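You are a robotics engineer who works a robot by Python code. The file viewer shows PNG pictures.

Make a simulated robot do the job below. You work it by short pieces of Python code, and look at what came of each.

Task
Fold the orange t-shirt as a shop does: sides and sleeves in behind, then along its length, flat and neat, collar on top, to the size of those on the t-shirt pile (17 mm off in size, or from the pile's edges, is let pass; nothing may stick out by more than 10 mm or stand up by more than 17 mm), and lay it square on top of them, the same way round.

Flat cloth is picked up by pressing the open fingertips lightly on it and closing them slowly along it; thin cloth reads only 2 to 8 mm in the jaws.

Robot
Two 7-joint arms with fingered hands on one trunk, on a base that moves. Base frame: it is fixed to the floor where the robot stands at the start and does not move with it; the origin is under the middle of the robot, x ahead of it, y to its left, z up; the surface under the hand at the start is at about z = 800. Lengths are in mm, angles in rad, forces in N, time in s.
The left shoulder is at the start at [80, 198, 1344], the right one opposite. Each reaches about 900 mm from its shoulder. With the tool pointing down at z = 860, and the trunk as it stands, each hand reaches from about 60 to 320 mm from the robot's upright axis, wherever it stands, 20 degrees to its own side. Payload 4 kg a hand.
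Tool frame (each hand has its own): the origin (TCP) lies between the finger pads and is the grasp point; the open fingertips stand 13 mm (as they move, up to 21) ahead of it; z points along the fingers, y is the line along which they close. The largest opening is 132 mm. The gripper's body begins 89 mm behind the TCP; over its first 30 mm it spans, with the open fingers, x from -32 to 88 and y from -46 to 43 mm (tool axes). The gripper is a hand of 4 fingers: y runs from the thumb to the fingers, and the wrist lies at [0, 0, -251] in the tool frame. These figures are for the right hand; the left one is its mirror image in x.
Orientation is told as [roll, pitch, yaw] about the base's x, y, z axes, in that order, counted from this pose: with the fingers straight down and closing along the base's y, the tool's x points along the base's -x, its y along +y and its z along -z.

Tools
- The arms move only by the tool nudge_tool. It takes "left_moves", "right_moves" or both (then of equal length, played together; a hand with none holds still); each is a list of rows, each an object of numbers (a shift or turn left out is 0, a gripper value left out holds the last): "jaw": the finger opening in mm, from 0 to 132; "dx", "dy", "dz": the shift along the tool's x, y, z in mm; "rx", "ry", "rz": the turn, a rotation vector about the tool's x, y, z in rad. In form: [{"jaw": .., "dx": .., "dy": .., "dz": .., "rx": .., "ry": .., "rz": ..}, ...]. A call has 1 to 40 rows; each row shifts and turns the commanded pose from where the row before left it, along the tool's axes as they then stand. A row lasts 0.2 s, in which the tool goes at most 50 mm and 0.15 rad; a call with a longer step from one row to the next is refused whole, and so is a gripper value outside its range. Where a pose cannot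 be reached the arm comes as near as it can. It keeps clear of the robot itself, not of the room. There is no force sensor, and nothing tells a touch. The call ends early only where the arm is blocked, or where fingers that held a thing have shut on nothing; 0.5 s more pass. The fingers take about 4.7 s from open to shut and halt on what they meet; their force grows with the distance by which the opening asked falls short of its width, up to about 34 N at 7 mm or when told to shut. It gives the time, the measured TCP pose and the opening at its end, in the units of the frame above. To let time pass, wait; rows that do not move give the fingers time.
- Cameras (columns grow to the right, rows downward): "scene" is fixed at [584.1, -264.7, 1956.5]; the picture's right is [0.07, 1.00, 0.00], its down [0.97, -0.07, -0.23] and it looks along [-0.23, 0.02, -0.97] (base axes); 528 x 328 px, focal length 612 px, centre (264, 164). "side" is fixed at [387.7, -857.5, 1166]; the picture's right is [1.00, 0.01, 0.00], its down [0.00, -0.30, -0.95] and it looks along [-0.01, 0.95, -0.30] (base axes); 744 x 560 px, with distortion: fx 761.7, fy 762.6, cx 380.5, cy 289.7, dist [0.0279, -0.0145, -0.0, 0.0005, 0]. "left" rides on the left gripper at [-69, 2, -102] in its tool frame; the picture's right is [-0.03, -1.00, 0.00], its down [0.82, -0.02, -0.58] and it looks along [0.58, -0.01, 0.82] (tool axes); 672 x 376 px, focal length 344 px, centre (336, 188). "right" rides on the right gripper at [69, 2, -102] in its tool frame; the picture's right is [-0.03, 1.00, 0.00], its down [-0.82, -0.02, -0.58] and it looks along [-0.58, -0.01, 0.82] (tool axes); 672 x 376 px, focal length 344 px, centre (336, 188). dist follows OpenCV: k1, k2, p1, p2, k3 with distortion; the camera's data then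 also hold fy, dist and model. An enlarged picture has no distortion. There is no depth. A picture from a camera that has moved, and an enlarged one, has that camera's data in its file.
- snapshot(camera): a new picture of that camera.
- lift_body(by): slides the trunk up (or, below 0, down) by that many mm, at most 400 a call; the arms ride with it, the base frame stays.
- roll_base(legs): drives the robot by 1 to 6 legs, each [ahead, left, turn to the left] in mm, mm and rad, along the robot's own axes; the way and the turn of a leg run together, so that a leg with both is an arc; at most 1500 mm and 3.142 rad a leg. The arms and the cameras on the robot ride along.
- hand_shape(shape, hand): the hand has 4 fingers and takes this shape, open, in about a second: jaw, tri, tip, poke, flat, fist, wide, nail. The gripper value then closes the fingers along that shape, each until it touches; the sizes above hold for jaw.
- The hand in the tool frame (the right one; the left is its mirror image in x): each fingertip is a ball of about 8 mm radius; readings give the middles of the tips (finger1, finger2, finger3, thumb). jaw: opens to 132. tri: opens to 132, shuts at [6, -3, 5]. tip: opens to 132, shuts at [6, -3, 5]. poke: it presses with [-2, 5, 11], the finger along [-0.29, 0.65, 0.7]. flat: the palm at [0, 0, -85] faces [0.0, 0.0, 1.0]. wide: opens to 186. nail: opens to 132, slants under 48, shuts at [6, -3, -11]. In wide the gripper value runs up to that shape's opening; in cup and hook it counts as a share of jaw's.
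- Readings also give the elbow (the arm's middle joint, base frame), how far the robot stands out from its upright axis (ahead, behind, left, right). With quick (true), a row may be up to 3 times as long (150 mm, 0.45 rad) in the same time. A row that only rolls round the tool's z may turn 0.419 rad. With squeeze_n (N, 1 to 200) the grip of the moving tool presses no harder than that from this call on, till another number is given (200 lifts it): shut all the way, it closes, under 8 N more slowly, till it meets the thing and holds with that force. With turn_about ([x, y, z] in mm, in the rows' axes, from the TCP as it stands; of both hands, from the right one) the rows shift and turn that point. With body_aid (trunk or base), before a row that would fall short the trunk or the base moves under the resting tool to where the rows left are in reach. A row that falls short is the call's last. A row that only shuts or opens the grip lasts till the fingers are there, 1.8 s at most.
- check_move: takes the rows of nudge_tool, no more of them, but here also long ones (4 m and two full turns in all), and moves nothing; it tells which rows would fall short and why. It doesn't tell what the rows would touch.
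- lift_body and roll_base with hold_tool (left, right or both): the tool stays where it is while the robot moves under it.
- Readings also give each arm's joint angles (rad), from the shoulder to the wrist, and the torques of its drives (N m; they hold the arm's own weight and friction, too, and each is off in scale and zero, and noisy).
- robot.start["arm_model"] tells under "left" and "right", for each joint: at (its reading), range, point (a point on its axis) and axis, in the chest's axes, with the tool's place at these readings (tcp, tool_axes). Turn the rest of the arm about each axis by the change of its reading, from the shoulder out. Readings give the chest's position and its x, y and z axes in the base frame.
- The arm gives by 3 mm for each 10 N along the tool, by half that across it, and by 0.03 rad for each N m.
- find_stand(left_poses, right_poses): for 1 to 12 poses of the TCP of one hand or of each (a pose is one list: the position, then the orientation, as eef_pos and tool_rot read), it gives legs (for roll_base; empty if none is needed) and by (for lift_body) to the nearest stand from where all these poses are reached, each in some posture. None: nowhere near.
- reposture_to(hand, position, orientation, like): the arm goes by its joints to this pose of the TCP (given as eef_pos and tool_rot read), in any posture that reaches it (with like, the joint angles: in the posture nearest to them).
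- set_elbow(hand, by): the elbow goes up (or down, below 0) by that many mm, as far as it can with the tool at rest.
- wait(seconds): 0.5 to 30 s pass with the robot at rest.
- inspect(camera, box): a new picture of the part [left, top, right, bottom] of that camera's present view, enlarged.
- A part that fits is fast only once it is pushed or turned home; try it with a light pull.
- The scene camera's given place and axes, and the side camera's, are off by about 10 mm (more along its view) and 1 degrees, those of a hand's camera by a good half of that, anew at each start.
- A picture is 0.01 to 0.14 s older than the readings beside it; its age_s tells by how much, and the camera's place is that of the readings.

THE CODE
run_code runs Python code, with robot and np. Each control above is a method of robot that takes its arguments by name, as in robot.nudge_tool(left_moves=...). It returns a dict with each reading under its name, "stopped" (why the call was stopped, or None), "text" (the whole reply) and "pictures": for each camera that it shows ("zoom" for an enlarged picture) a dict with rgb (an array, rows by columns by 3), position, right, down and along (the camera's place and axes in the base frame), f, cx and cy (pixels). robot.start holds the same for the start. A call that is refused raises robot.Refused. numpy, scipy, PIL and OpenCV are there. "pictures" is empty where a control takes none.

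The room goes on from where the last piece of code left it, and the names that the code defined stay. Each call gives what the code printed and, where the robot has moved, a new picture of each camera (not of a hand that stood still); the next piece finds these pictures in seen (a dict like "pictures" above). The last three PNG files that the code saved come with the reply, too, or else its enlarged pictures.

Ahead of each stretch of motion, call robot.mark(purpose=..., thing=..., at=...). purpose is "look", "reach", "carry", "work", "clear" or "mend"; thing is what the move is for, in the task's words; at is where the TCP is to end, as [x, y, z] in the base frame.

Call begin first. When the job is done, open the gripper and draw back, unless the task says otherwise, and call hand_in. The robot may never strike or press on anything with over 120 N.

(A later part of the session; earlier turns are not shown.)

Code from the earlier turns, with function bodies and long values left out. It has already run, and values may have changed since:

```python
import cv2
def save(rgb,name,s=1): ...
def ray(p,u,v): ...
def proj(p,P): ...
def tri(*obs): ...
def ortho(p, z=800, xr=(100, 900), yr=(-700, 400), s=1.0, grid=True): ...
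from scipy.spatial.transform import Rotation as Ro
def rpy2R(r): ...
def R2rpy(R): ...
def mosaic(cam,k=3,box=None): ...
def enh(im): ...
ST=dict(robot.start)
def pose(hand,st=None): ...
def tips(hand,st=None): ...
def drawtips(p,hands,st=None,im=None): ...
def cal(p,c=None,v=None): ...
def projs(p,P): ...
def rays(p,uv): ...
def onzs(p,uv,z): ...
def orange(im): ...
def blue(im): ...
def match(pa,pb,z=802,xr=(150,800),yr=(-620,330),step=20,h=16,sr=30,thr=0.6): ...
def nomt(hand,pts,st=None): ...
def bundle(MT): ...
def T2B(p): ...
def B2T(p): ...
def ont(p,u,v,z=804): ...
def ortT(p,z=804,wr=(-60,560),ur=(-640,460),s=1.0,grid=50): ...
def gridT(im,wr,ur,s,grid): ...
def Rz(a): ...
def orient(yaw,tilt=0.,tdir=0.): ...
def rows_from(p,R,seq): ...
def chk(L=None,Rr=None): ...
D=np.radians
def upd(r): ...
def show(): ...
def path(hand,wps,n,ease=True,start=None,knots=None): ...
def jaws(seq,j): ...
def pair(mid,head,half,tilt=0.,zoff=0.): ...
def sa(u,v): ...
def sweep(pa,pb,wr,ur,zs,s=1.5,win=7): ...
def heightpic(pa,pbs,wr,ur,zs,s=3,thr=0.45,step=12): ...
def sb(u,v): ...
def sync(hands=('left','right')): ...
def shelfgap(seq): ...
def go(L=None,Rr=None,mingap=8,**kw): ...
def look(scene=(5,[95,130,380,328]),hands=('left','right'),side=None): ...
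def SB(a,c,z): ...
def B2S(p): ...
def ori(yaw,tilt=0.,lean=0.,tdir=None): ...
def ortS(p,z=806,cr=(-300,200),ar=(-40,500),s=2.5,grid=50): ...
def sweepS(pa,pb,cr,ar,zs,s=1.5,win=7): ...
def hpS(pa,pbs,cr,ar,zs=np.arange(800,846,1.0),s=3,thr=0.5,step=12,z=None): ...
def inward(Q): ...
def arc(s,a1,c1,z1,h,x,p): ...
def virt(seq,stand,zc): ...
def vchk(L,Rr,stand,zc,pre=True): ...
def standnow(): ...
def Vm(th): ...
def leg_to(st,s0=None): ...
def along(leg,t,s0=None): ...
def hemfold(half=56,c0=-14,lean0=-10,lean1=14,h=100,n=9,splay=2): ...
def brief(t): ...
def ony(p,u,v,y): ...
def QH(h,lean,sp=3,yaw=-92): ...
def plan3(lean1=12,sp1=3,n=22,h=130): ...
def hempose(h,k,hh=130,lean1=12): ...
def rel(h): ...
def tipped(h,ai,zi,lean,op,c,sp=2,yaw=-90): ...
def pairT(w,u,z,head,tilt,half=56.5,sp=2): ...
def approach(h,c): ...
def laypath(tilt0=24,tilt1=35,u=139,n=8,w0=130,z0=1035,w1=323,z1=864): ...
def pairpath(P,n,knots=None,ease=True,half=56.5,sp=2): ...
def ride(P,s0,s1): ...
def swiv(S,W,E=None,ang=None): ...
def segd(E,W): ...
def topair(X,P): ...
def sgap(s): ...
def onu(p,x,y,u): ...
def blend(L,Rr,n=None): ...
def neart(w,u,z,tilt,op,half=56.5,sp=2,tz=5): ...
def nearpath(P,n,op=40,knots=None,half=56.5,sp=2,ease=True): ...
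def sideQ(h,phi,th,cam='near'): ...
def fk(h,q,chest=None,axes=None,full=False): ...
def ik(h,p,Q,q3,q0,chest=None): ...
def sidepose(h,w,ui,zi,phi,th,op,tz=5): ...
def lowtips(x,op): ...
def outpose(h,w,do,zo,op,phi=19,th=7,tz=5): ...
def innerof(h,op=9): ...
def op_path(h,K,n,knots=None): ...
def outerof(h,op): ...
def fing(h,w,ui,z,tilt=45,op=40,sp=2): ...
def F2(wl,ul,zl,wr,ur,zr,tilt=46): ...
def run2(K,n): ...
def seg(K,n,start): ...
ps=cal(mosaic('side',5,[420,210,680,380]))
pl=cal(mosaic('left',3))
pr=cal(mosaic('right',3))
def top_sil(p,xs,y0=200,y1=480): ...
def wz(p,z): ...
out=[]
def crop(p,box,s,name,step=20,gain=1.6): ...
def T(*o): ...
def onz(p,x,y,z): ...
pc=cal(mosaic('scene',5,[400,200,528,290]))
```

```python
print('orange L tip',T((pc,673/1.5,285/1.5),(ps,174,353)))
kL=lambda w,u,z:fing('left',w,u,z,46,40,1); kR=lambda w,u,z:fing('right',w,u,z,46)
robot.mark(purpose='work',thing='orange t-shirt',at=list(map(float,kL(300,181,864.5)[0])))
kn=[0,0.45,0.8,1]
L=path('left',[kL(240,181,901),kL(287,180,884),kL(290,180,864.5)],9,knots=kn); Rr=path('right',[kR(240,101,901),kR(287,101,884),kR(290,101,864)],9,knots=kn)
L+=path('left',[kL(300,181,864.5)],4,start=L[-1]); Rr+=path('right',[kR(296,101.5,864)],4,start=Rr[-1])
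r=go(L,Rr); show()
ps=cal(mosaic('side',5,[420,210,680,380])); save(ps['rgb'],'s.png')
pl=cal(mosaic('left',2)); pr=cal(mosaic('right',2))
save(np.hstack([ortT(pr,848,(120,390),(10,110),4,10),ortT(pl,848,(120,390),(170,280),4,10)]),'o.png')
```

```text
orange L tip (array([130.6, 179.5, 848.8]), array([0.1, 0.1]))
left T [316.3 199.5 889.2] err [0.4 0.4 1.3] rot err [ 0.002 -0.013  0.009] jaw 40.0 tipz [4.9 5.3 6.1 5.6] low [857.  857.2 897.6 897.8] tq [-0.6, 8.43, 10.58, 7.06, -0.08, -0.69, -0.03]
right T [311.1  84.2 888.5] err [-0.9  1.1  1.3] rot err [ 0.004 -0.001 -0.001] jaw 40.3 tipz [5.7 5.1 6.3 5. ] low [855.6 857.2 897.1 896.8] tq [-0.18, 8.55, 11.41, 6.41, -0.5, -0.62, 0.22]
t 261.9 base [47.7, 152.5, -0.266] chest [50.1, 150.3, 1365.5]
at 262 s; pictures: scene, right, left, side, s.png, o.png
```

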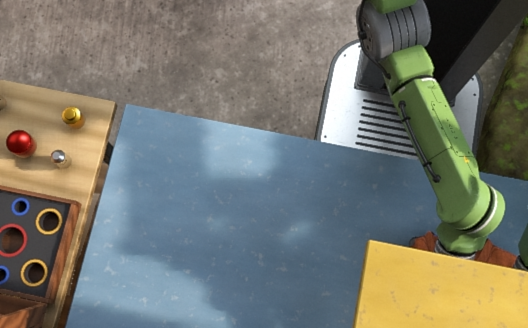

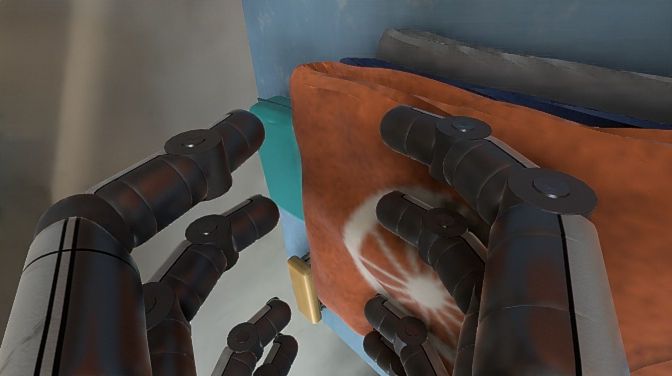

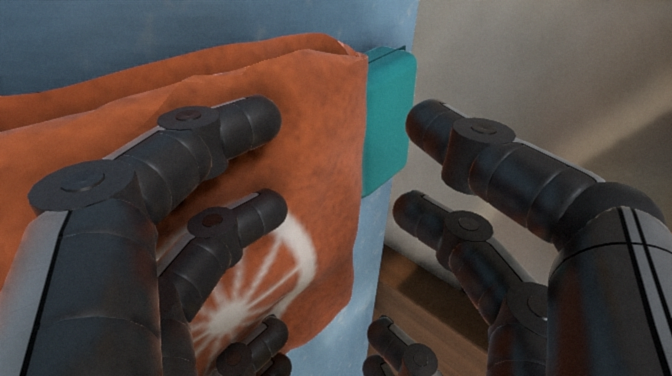

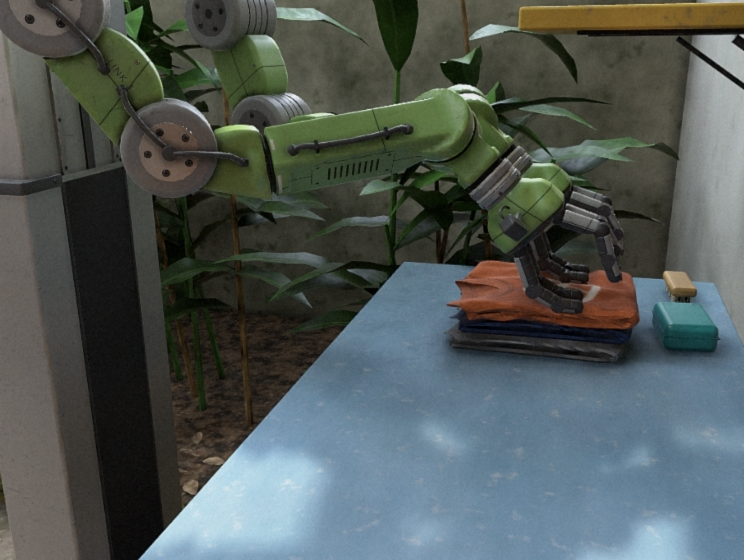

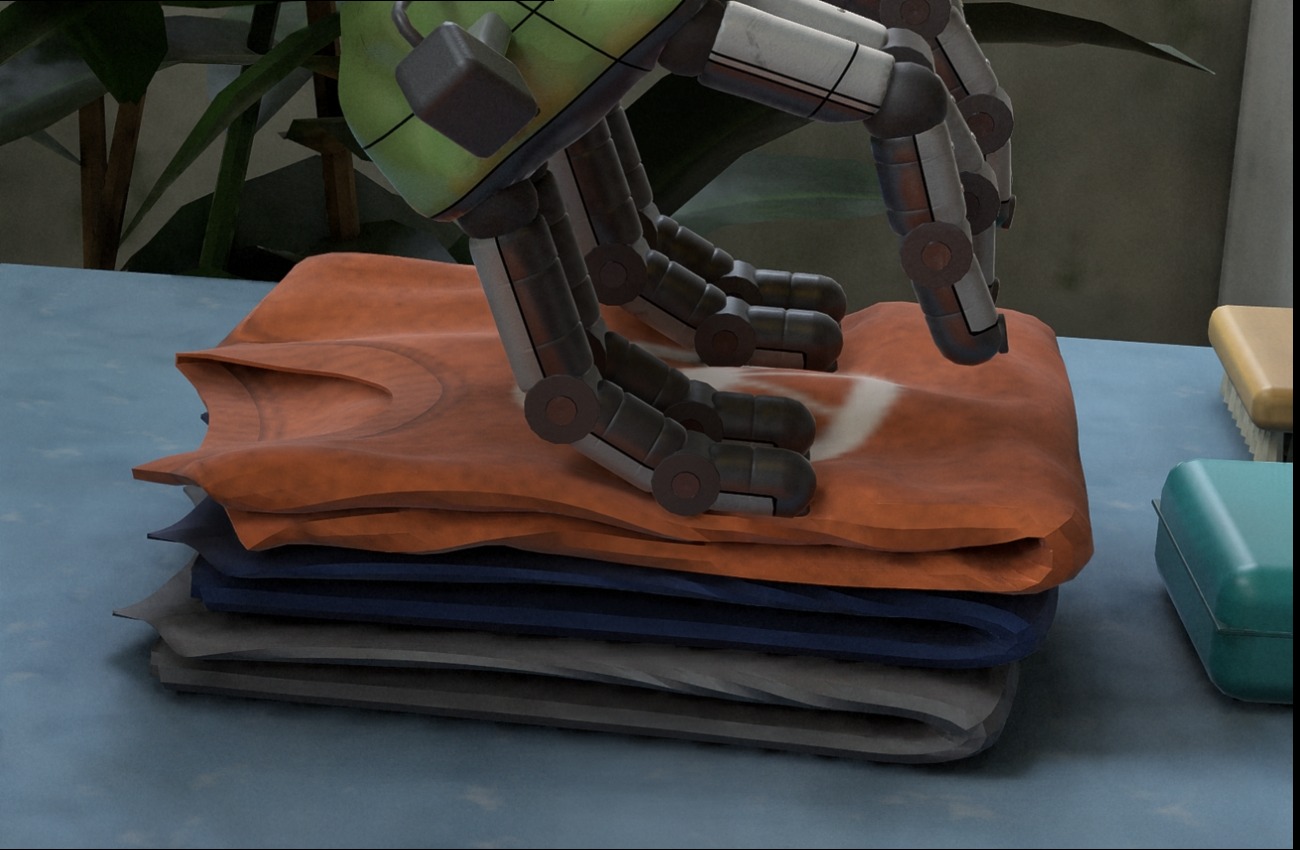

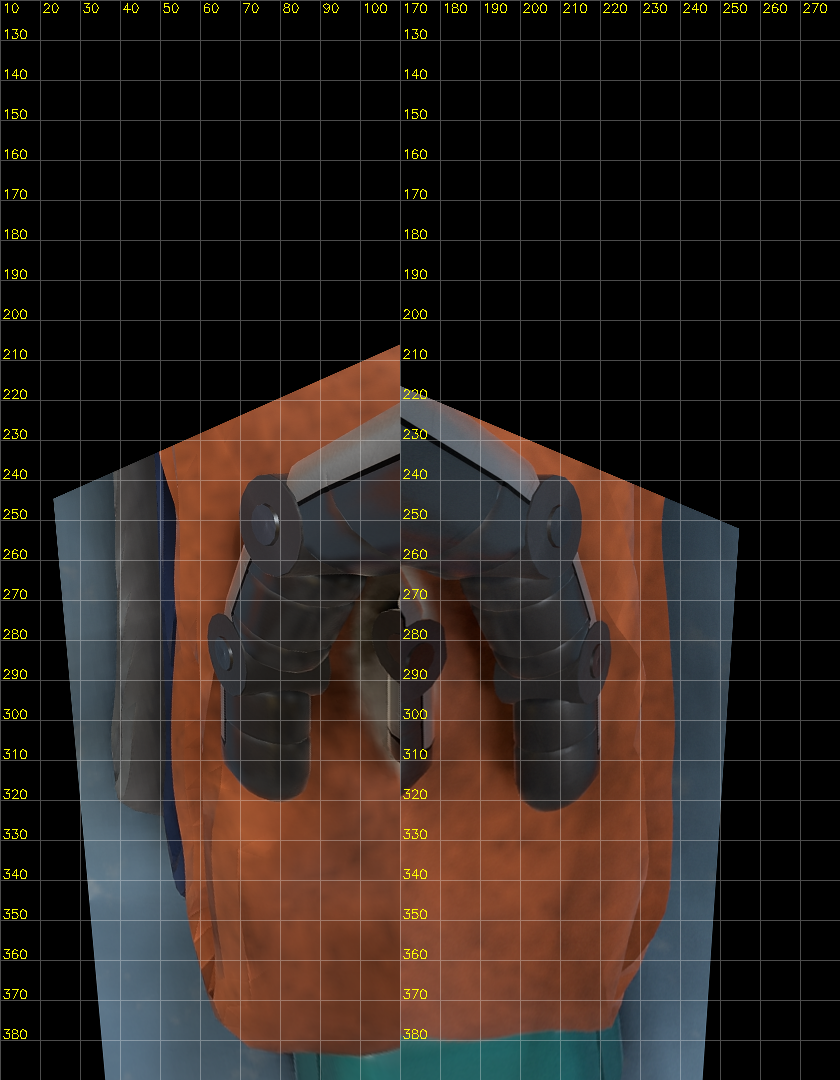

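```python
robot.mark(purpose='work',thing='orange t-shirt',at=list(map(float,kL(308,181.5,860.5)[0])))
L=path('left',[kL(300.5,181,860.5),kL(308,181.5,860.5)],5)
r=go(L,None); show()
ps=cal(mosaic('side',5,[420,210,680,380])); save(ps['rgb'],'s.png')
pl=cal(mosaic('left',2)); pr=cal(mosaic('right',2))
save(np.hstack([ortT(pr,848,(220,390),(10,110),4,10),ortT(pl,848,(220,390),(170,280),4,10)]),'o.png')
```

```text
left T [324.2 200.5 885.9] err [0.3 0.9 2. ] rot err [ 0.001 -0.009  0.009] jaw 40.0 tipz [4.9 5.3 6.1 5.6] low [853.8 854.  894.2 894.4] tq [-0.14, 8.75, 10.19, 6.92, -0.21, -0.84, 0.02]
right T [311.1  84.2 888.8] err [-0.9  1.1  1.6] rot err [ 0.003 -0.003 -0.001] jaw 40.7 tipz [5.7 5.1 6.3 5. ] low [855.9 857.4 897.4 897.1] tq [-0.21, 8.44, 11.38, 6.32, -0.47, -0.58, 0.22]
t 263.3 base [47.7, 152.5, -0.266] chest [49.8, 150.3, 1365.5]
at 264 s; pictures: scene, left, side, s.png, o.png
```

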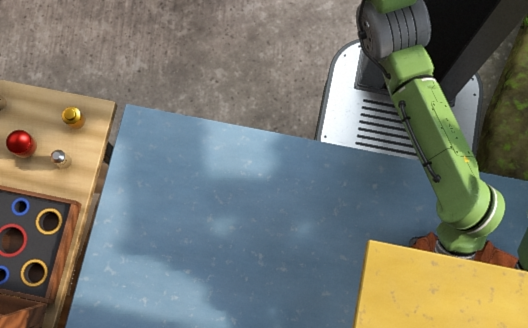

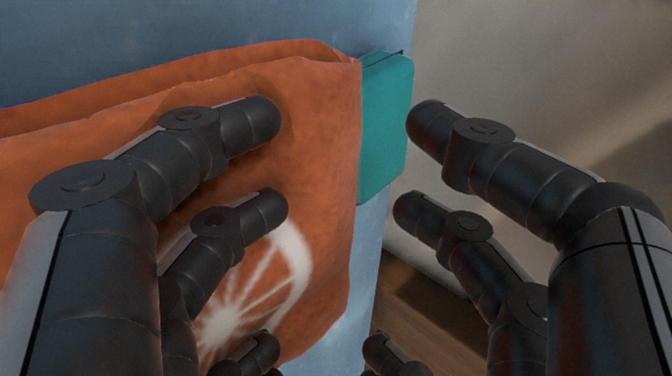

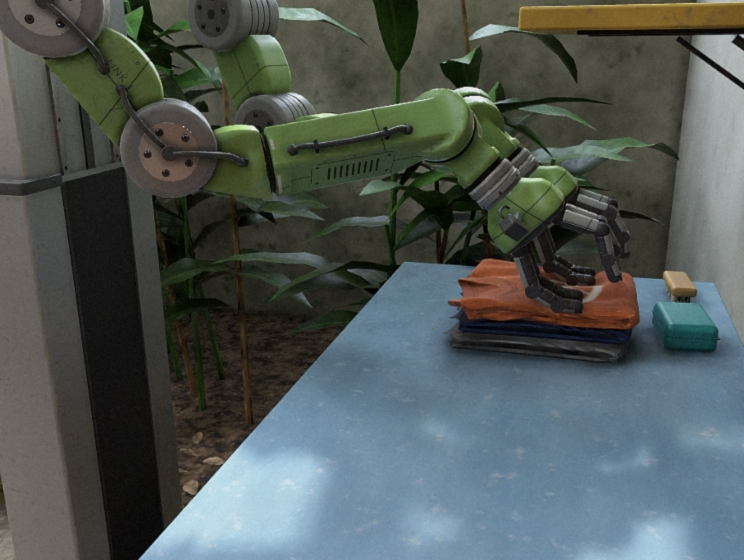

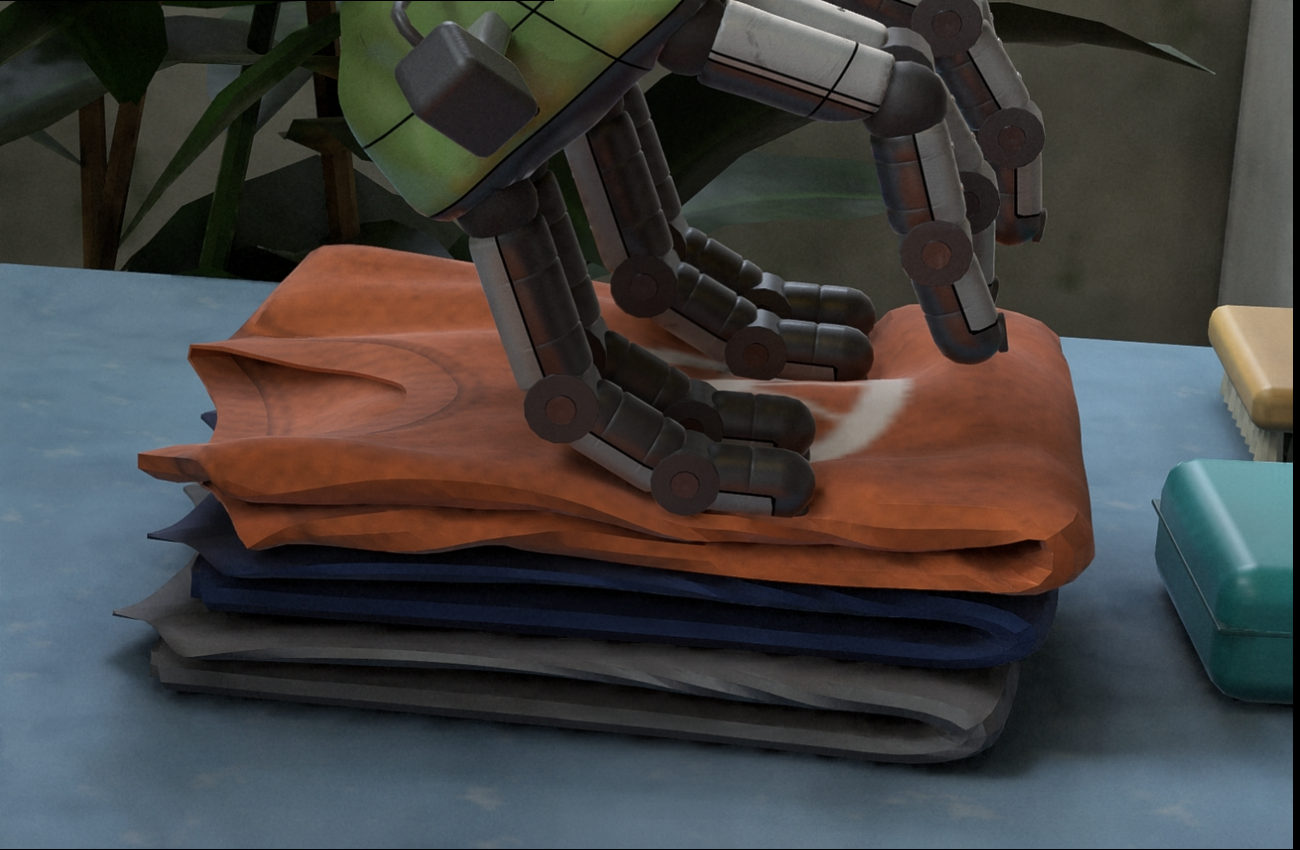

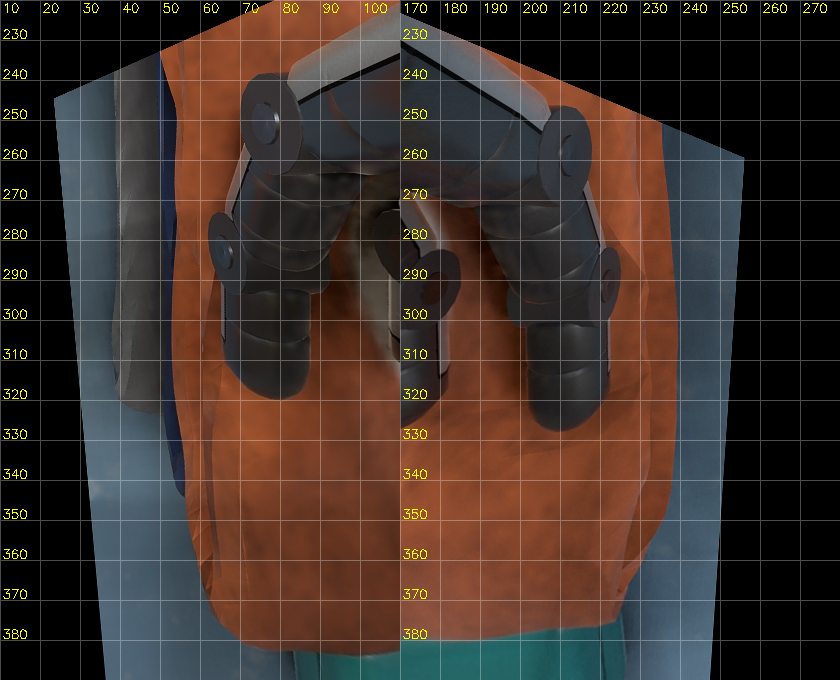

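```python
robot.mark(purpose='clear',thing='orange t-shirt',at=list(map(float,kL(160,185,910)[0])))
kn=[0,0.25,0.5,1]
L=path('left',[kL(308,181.5,882),kL(280,183,902),kL(160,185,910)],10,knots=kn); Rr=path('right',[kR(296,101.5,884),kR(275,101,902),kR(160,101,910)],10,knots=kn)
r=go(L,Rr); show()
ps=cal(mosaic('side',5,[420,210,680,380])); save(ps['rgb'],'s.png')
pl=cal(mosaic('left',3)); pr=cal(mosaic('right',3)); save(np.vstack([pl['rgb'],pr['rgb']]),'l.png',0.6)
V3=dict(l=pl,r=pr,s=ps)
print(B2T(pl['position']),B2T(pr['position']))
save(np.hstack([ortT(pr,848,(120,390),(10,110),4,10),ortT(pl,848,(120,390),(170,280),4,10)]),'o.png')
for x,y in top_sil(ps,range(300,1060,40)): print(x,y,onu(ps,x,y,222))
```

```text
left T [175.7 201.9 933.5] err [-0.6 -1.   0.1] rot err [ 0.002 -0.013  0.009] jaw 40.0 tipz [4.9 5.3 6.1 5.6] low [901.3 901.5 941.9 942.1] tq [-0.21, 2.48, 7.75, 6.87, -0.18, -0.78, -0.02]
right T [175.2  83.5 934.5] err [-0.9  0.9  1.3] rot err [ 0.003 -0.003 -0.001] jaw 40.7 tipz [5.7 5.1 6.3 5. ] low [901.6 903.1 943.1 942.8] tq [-0.14, 4.29, 9.67, 6.06, -0.58, -0.6, 0.19]
t 266.6 base [47.7, 152.5, -0.266] chest [48.7, 150.6, 1365.5]
[100.3617881  268.58523254 997.94395071] [  99.94789126    7.62462234 1000.74931215]
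300 269 [158.6 222.  863. ]
340 252 [169.6 222.  868.7]
380 254 [180.9 222.  868.9]
420 260 [192.1 222.  868. ]
460 267 [203.2 222.  866.7]
500 271 [214.3 222.  866.3]
540 276 [225.3 222.  865.7]
580 281 [236.3 222.  865. ]
620 287 [247.2 222.  864.1]
660 291 [258.1 222.  863.7]
700 294 [268.8 222.  863.7]
740 304 [279.7 222.  861.6]
780 304 [290.3 222.  862.4]
820 309 [300.9 222.  861.7]
860 309 [311.4 222.  862.5]
900 294 [321.5 222.  867.5]
940 297 [332.  222.  867.4]
980 304 [342.4 222.  866.2]
1020 314 [352.9 222.  864.2]
at 267 s; pictures: scene, right, left, side, s.png, l.png, o.png
```

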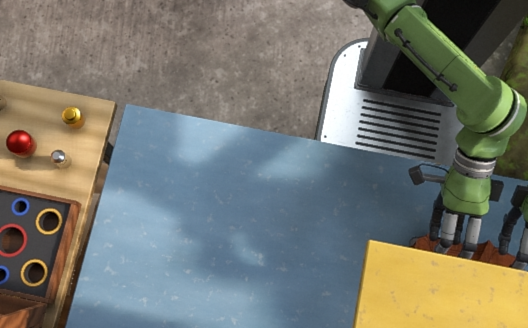

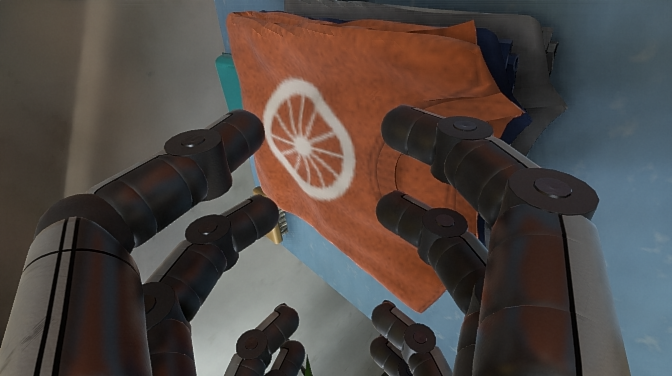

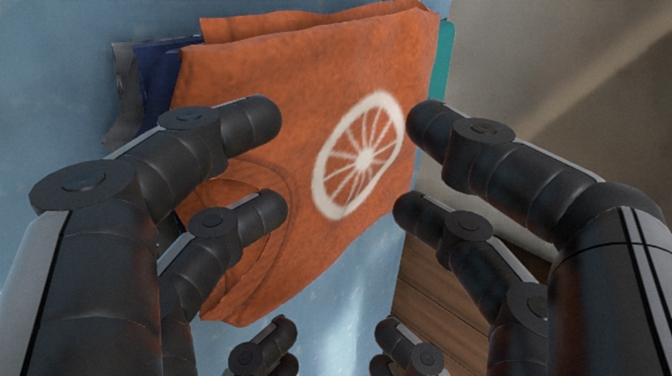

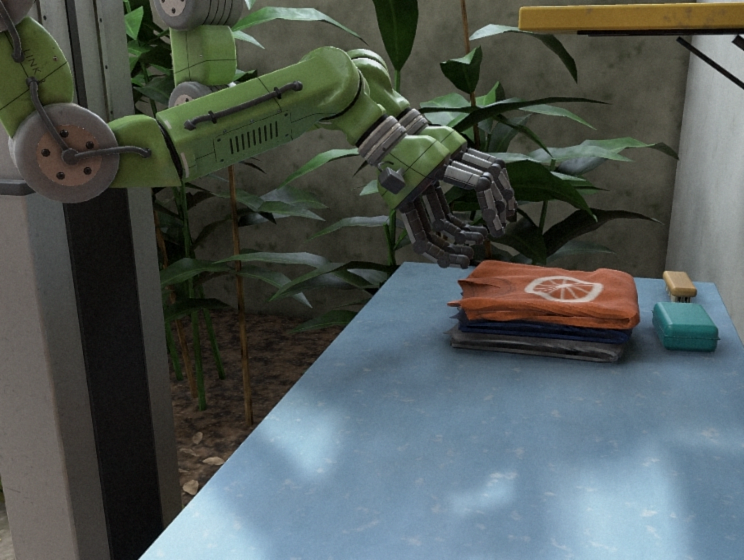

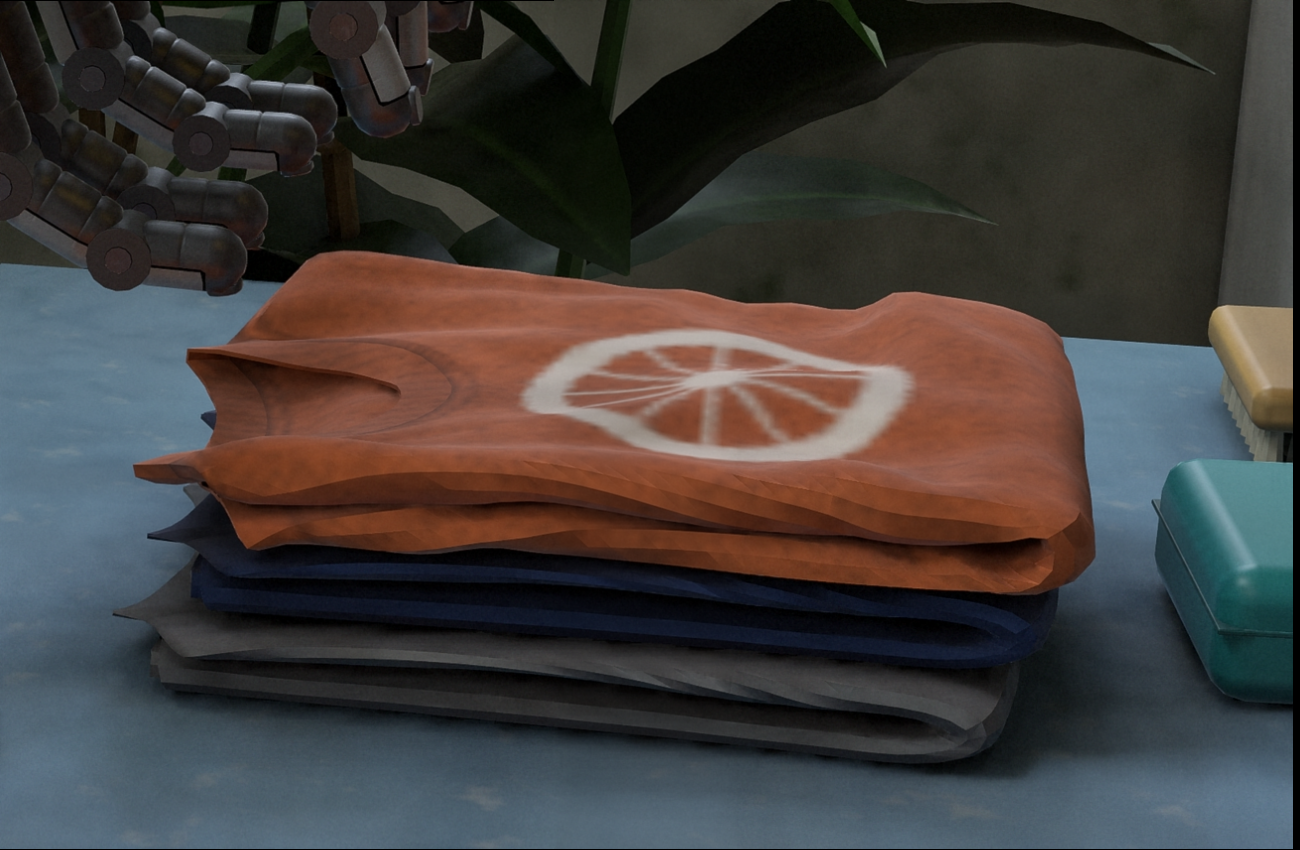

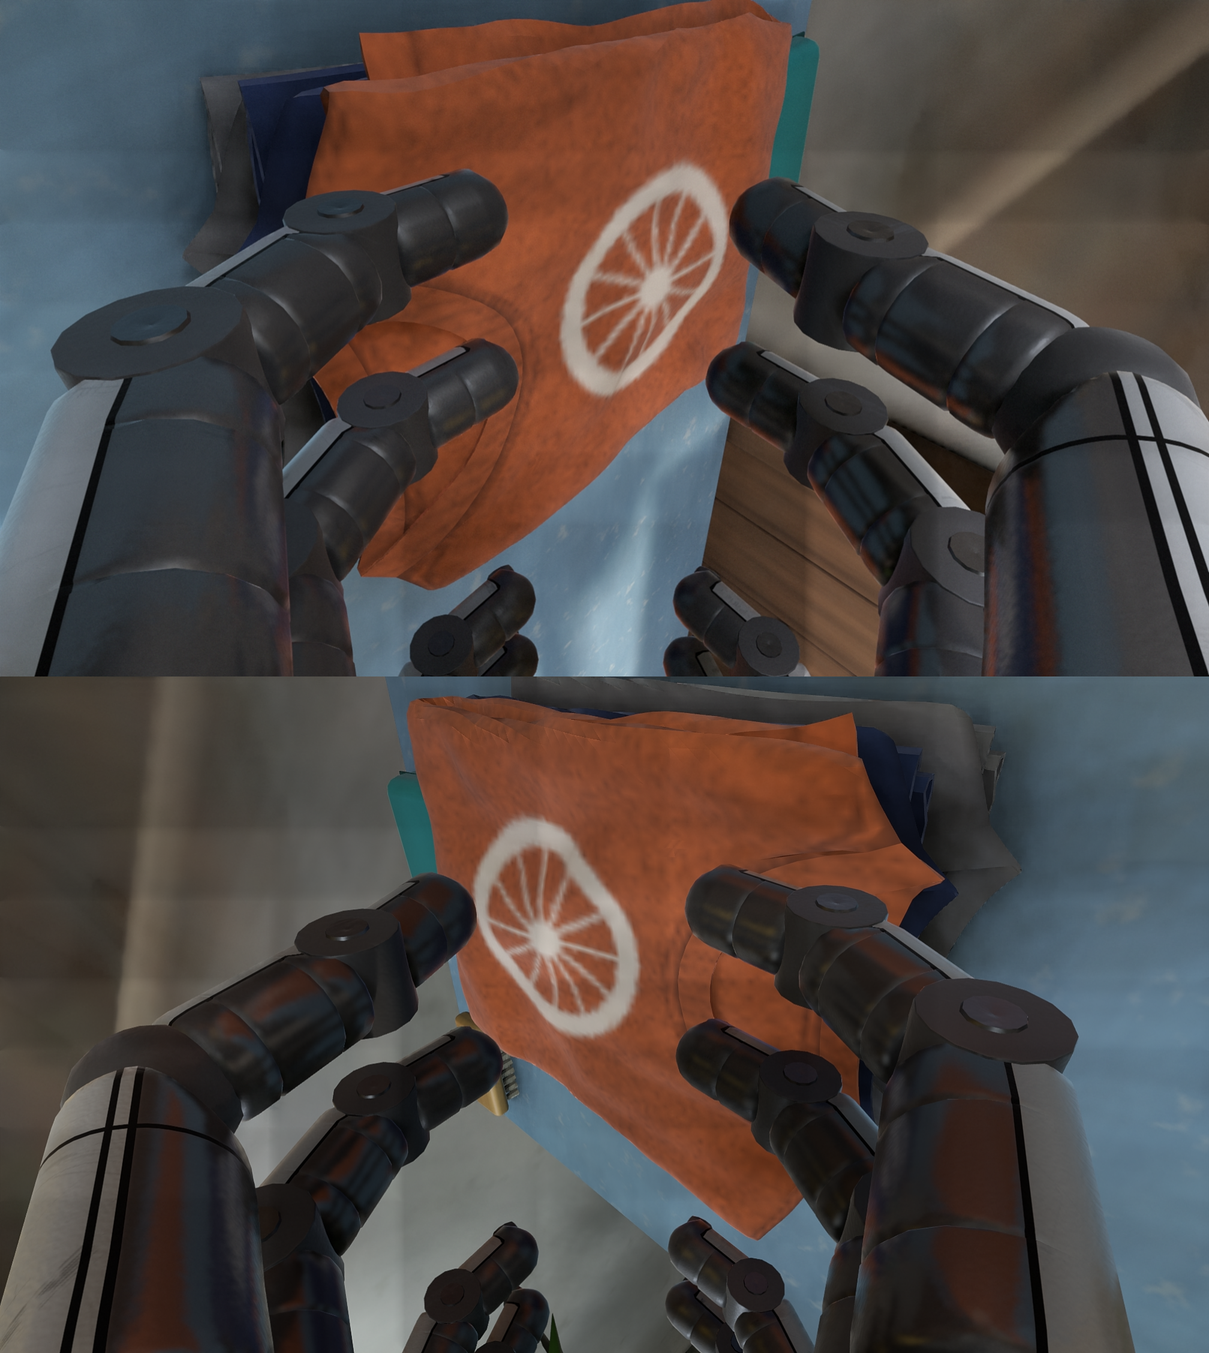

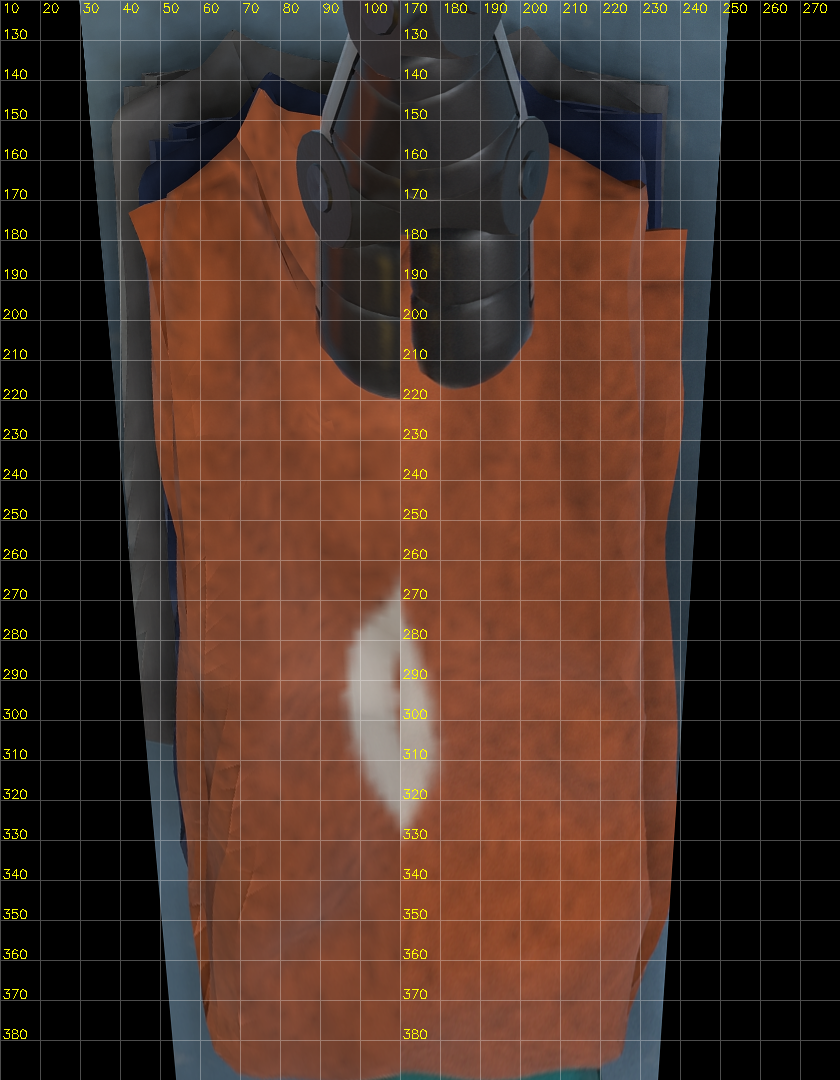

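```python
def zoom(cam,box,gain=1.5):
    z=robot.inspect(camera=cam,box=box)['pictures']['zoom']; return np.clip(z['rgb'].astype(float)*gain,0,255).astype(np.uint8)
a=zoom('side',[440,285,564,355],1.9); save(a,'a.png',1.7)
b=zoom('right',[390,0,540,84],1.6); c=zoom('left',[150,0,300,84],1.4); save(np.vstack([b,c]),'b.png',1.5)
print(T((pr,1421,60),(ps,248,549)))
```

```text
(array([173.9,  42.4, 844.9]), array([0.7, 0.7]))
at 267 s; pictures: a.png, b.png
```

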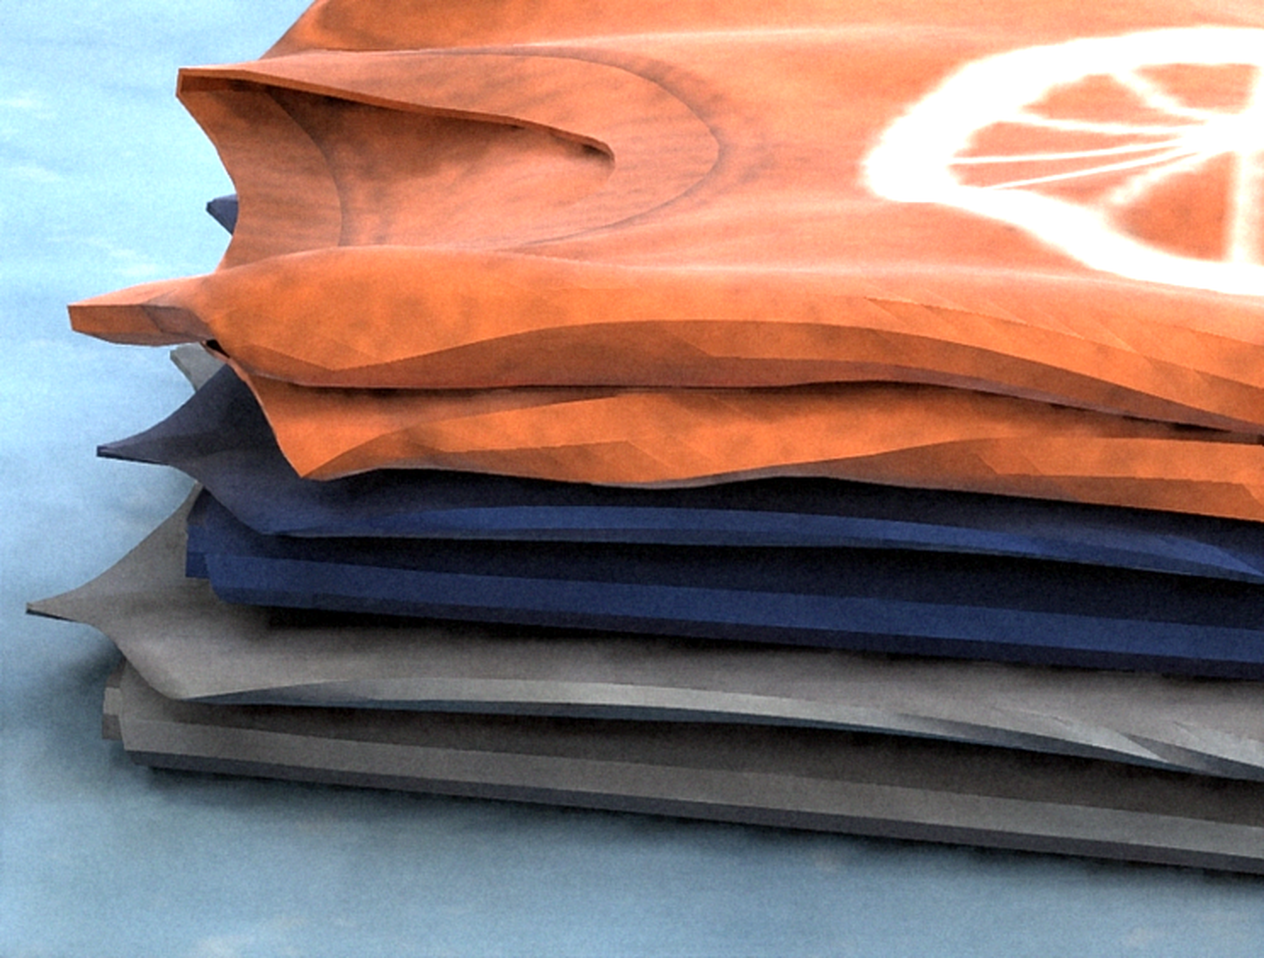

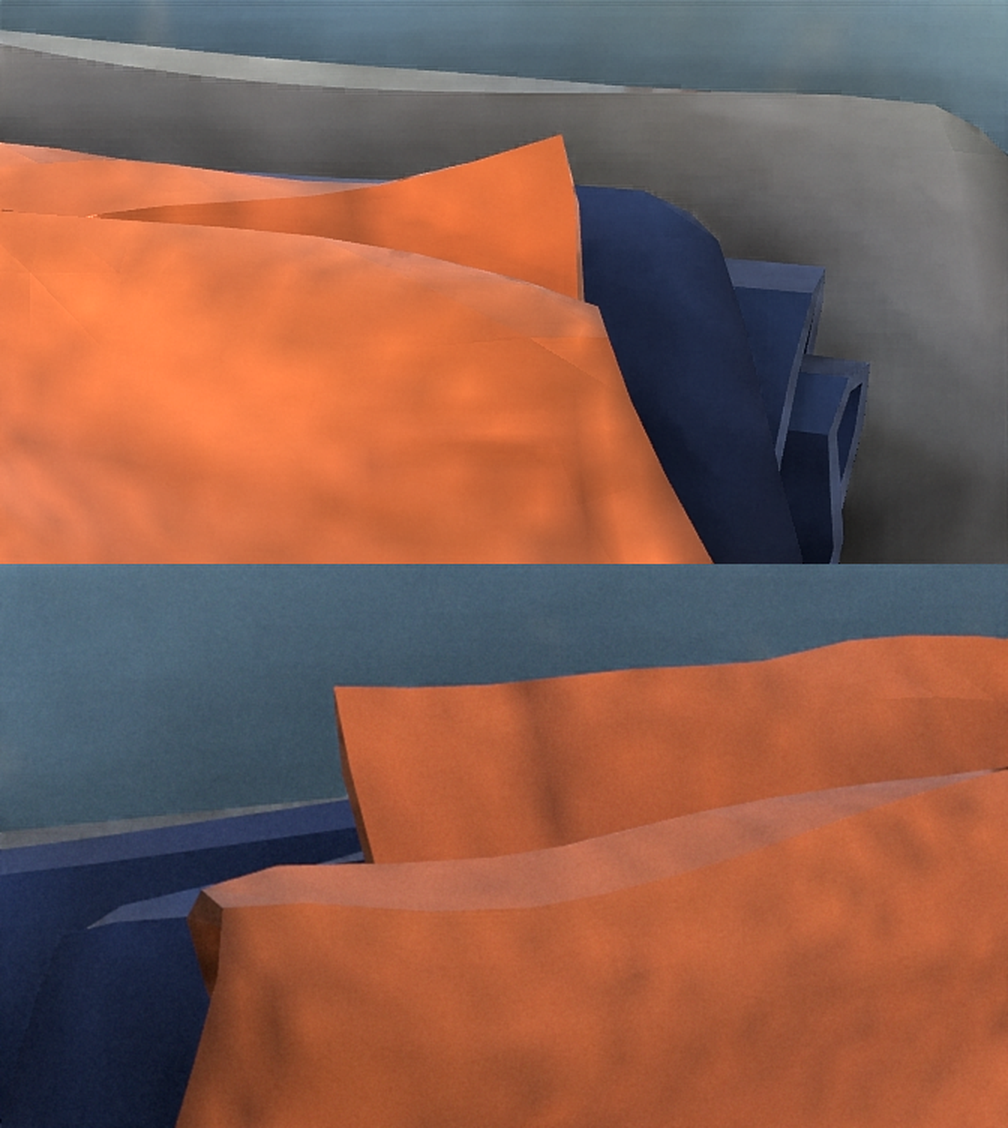

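```python
def rolled(h,w,uo,z,ro=17,tilt=46,op=40):
    """outer near fingertip at (w,uo,z); hand rolled about the table's w axis so that the inner finger is higher"""
    s=1 if h=='left' else -1; Q=pairT(w,uo,z,0,tilt,56.5,0)[0 if h=='left' else 1][1]
    f=T2B([1,0,0])-T2B([0,0,0]); e=T2B([0,1,0])-T2B([0,0,0])
    Q=Ro.from_rotvec(-s*f*D(ro)).as_matrix()@Q
    xo=Q[:,0]*np.sign(Q[:,0]@e*s)
    return (T2B([w,uo,z])-xo*18-Q[:,1]*(op/2+8)-Q[:,2]*5,Q)
def tipsat(h,P): return B2T(P[0]+np.array(ST[h+'_fingertips'])@P[1].T).round(1)
for ro in (15,18,22,26,30,35):
    P=rolled('right',210,44,848,ro)
    Rr=path('right',[rolled('right',195,38,890,ro*0.7),rolled('right',210,34,868,ro),rolled('right',210,36,848,ro),P],12)
    print(ro,tipsat('right',P).tolist(),B2T(P[0]-P[1][:,2]*251).round()); go(None,Rr,dry=True)
print(ST['right_joint angles'],[j['range'] for j in robot.start['arm_model']['right']['joints']] if 'joints' in robot.start['arm_model']['right'] else robot.start['arm_model']['right'])
```

```text
15 [[210.2, 45.0, 847.5], [209.9, 78.6, 857.1], [250.1, 69.0, 895.8], [249.0, 32.2, 886.7]] [  45.   10. 1044.]
shelf gap 139
right_moves 12 11.8 0.035
every row is in reach
18 [[210.2, 45.0, 847.5], [209.9, 78.1, 858.9], [250.1, 66.5, 897.0], [249.0, 30.2, 886.0]] [  45.   -0. 1042.]
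shelf gap 139
right_moves 12 11.9 0.043
every row is in reach
22 [[210.2, 45.0, 847.6], [209.9, 77.3, 861.2], [250.1, 63.0, 898.5], [249.0, 27.6, 885.0]] [  45.  -13. 1038.]
shelf gap 139
right_moves 12 11.9 0.053
every row is in reach
26 [[210.2, 45.1, 847.7], [209.9, 76.3, 863.5], [250.1, 59.4, 899.7], [249.0, 25.0, 883.7]] [  45.  -27. 1034.]
shelf gap 139
right_moves 12 12.6 0.06
right hand would fall short: row 8, 9 (row 8: joint 5 at its end (1 is at the shoulder); short by 5.0 mm and 0.017 rad; another posture of the arm reaches the last pose; with body_aid the robot looks for a place from which the rows are in reach)
30 [[210.2, 45.1, 847.7], [209.9, 75.1, 865.7], [250.1, 55.8, 900.6], [249.0, 22.6, 882.3]] [  45.  -39. 1028.]
shelf gap 139
right_moves 12 13.3 0.068
right hand would fall short: row 8, 9 (row 8: joint 5 at its end (1 is at the shoulder); short by 11.0 mm and 0.052 rad; another posture of the arm reaches the last pose; with body_aid the robot looks for a place from which the rows are in reach)
35 [[210.2, 45.1, 847.8], [209.9, 73.4, 868.4], [250.1, 51.1, 901.4], [249.0, 19.7, 880.3]] [  45.  -55. 1020.]
shelf gap 140
right_moves 12 14.0 0.077
right hand would fall short: row 7, 8, 9, 10 (row 7: joint 5 at its end (1 is at the shoulder); short by 4.0 mm and 0.035 rad; another posture of the arm reaches the last pose; with body_aid the robot looks for a place from which the rows are in reach)
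[-0.771, -0.52, 0.644, 1.731, 2.192, 1.468, 0.347] {'at': [0.65939, -0.69377, 1.5989, 1.15541, 1.84691, 2.85972, -0.38327], 'range': [[-1.8675, 1.8675], [-1.15192, 2.16421], [-0.45379, 1.65806], [0.03491, 2.56563], [-2.86234, 2.86234], [-2.86234, 2.86234], [-3.00197, 3.00197]], 'point': [[78.2, -196.1, 100.5], [78.3, -196.2, 0.4], [-6.4, -130.5, -128.9], [115.6, -225.2, -204.0], [197.1, -288.3, -189.7], [341.7, -400.4, -91.8], [341.8, -400.5, -161.8]], 'axis': [[0.0013, -0.001, -1.0], [-0.6127, -0.7903, 0.0], [-0.6127, -0.7903, 0.0], [-0.6127, -0.7903, 0.0], [0.6968, -0.5402, 0.4718], [0.8038, -0.3244, -0.4986], [0.0014, -0.0013, -1.0]], 'slides': [False, False, False, False, False, False, False], 'tcp': [342.1, -400.7, -343.2], 'tool_axes': [[-1.0, 0.0, -0.0014], [0.0, 1.0, -0.0013], [0.0014, -0.0013, -1.0]]}
at 267 s; pictures: scene, side
```

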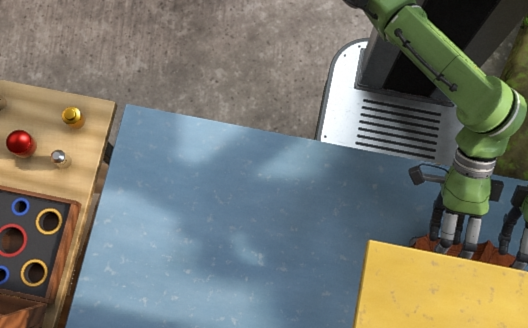

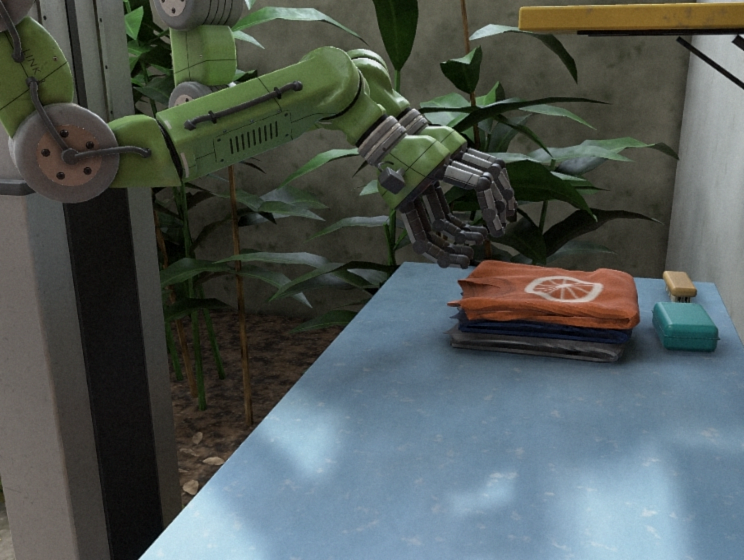

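```python
P=rolled('right',202,33.5,848,22)
robot.mark(purpose='work',thing='orange t-shirt',at=list(map(float,P[0])))
Rr=path('right',[rolled('right',190,36,888,15),rolled('right',202,28,864,22),P],11)
go(None,Rr,dry=True)
r=go(None,Rr); show(); print(B2T(tips('right')).round(1))
ps=cal(mosaic('side',5,[420,210,680,380])); save(ps['rgb'],'s.png')
pr=cal(mosaic('right',2)); save(pr['rgb'],'l.png')
```

```text
shelf gap 141
right_moves 11 11.5 0.052
every row is in reach
left T [176.2 201.2 933.7] err [-0.3 -1.8  0.3] rot err [ 0.002 -0.013  0.009] jaw 40.0 tipz [4.9 5.3 6.1 5.6] low [901.5 901.7 942.1 942.3] tq [-0.15, 2.13, 8.13, 7.05, -0.18, -0.82, -0.01]
right T [216.6  42.5 877.8] err [-0.9  1.4  1.2] rot err [-0.001 -0.005  0.001] jaw 40.7 tipz [5.7 5.1 6.3 5. ] low [840.7 854.3 891.7 878.2] tq [-0.36, 2.97, 8.51, 6.43, -0.03, -0.67, 0.21]
t 269.2 base [47.7, 152.5, -0.266] chest [48.7, 150.4, 1363.2]
[[201.1  35.7 848.7]
 [200.7  67.9 862.3]
 [240.7  53.6 899.7]
 [239.8  18.2 886.2]]
at 270 s; pictures: scene, right, side, s.png, l.png
```

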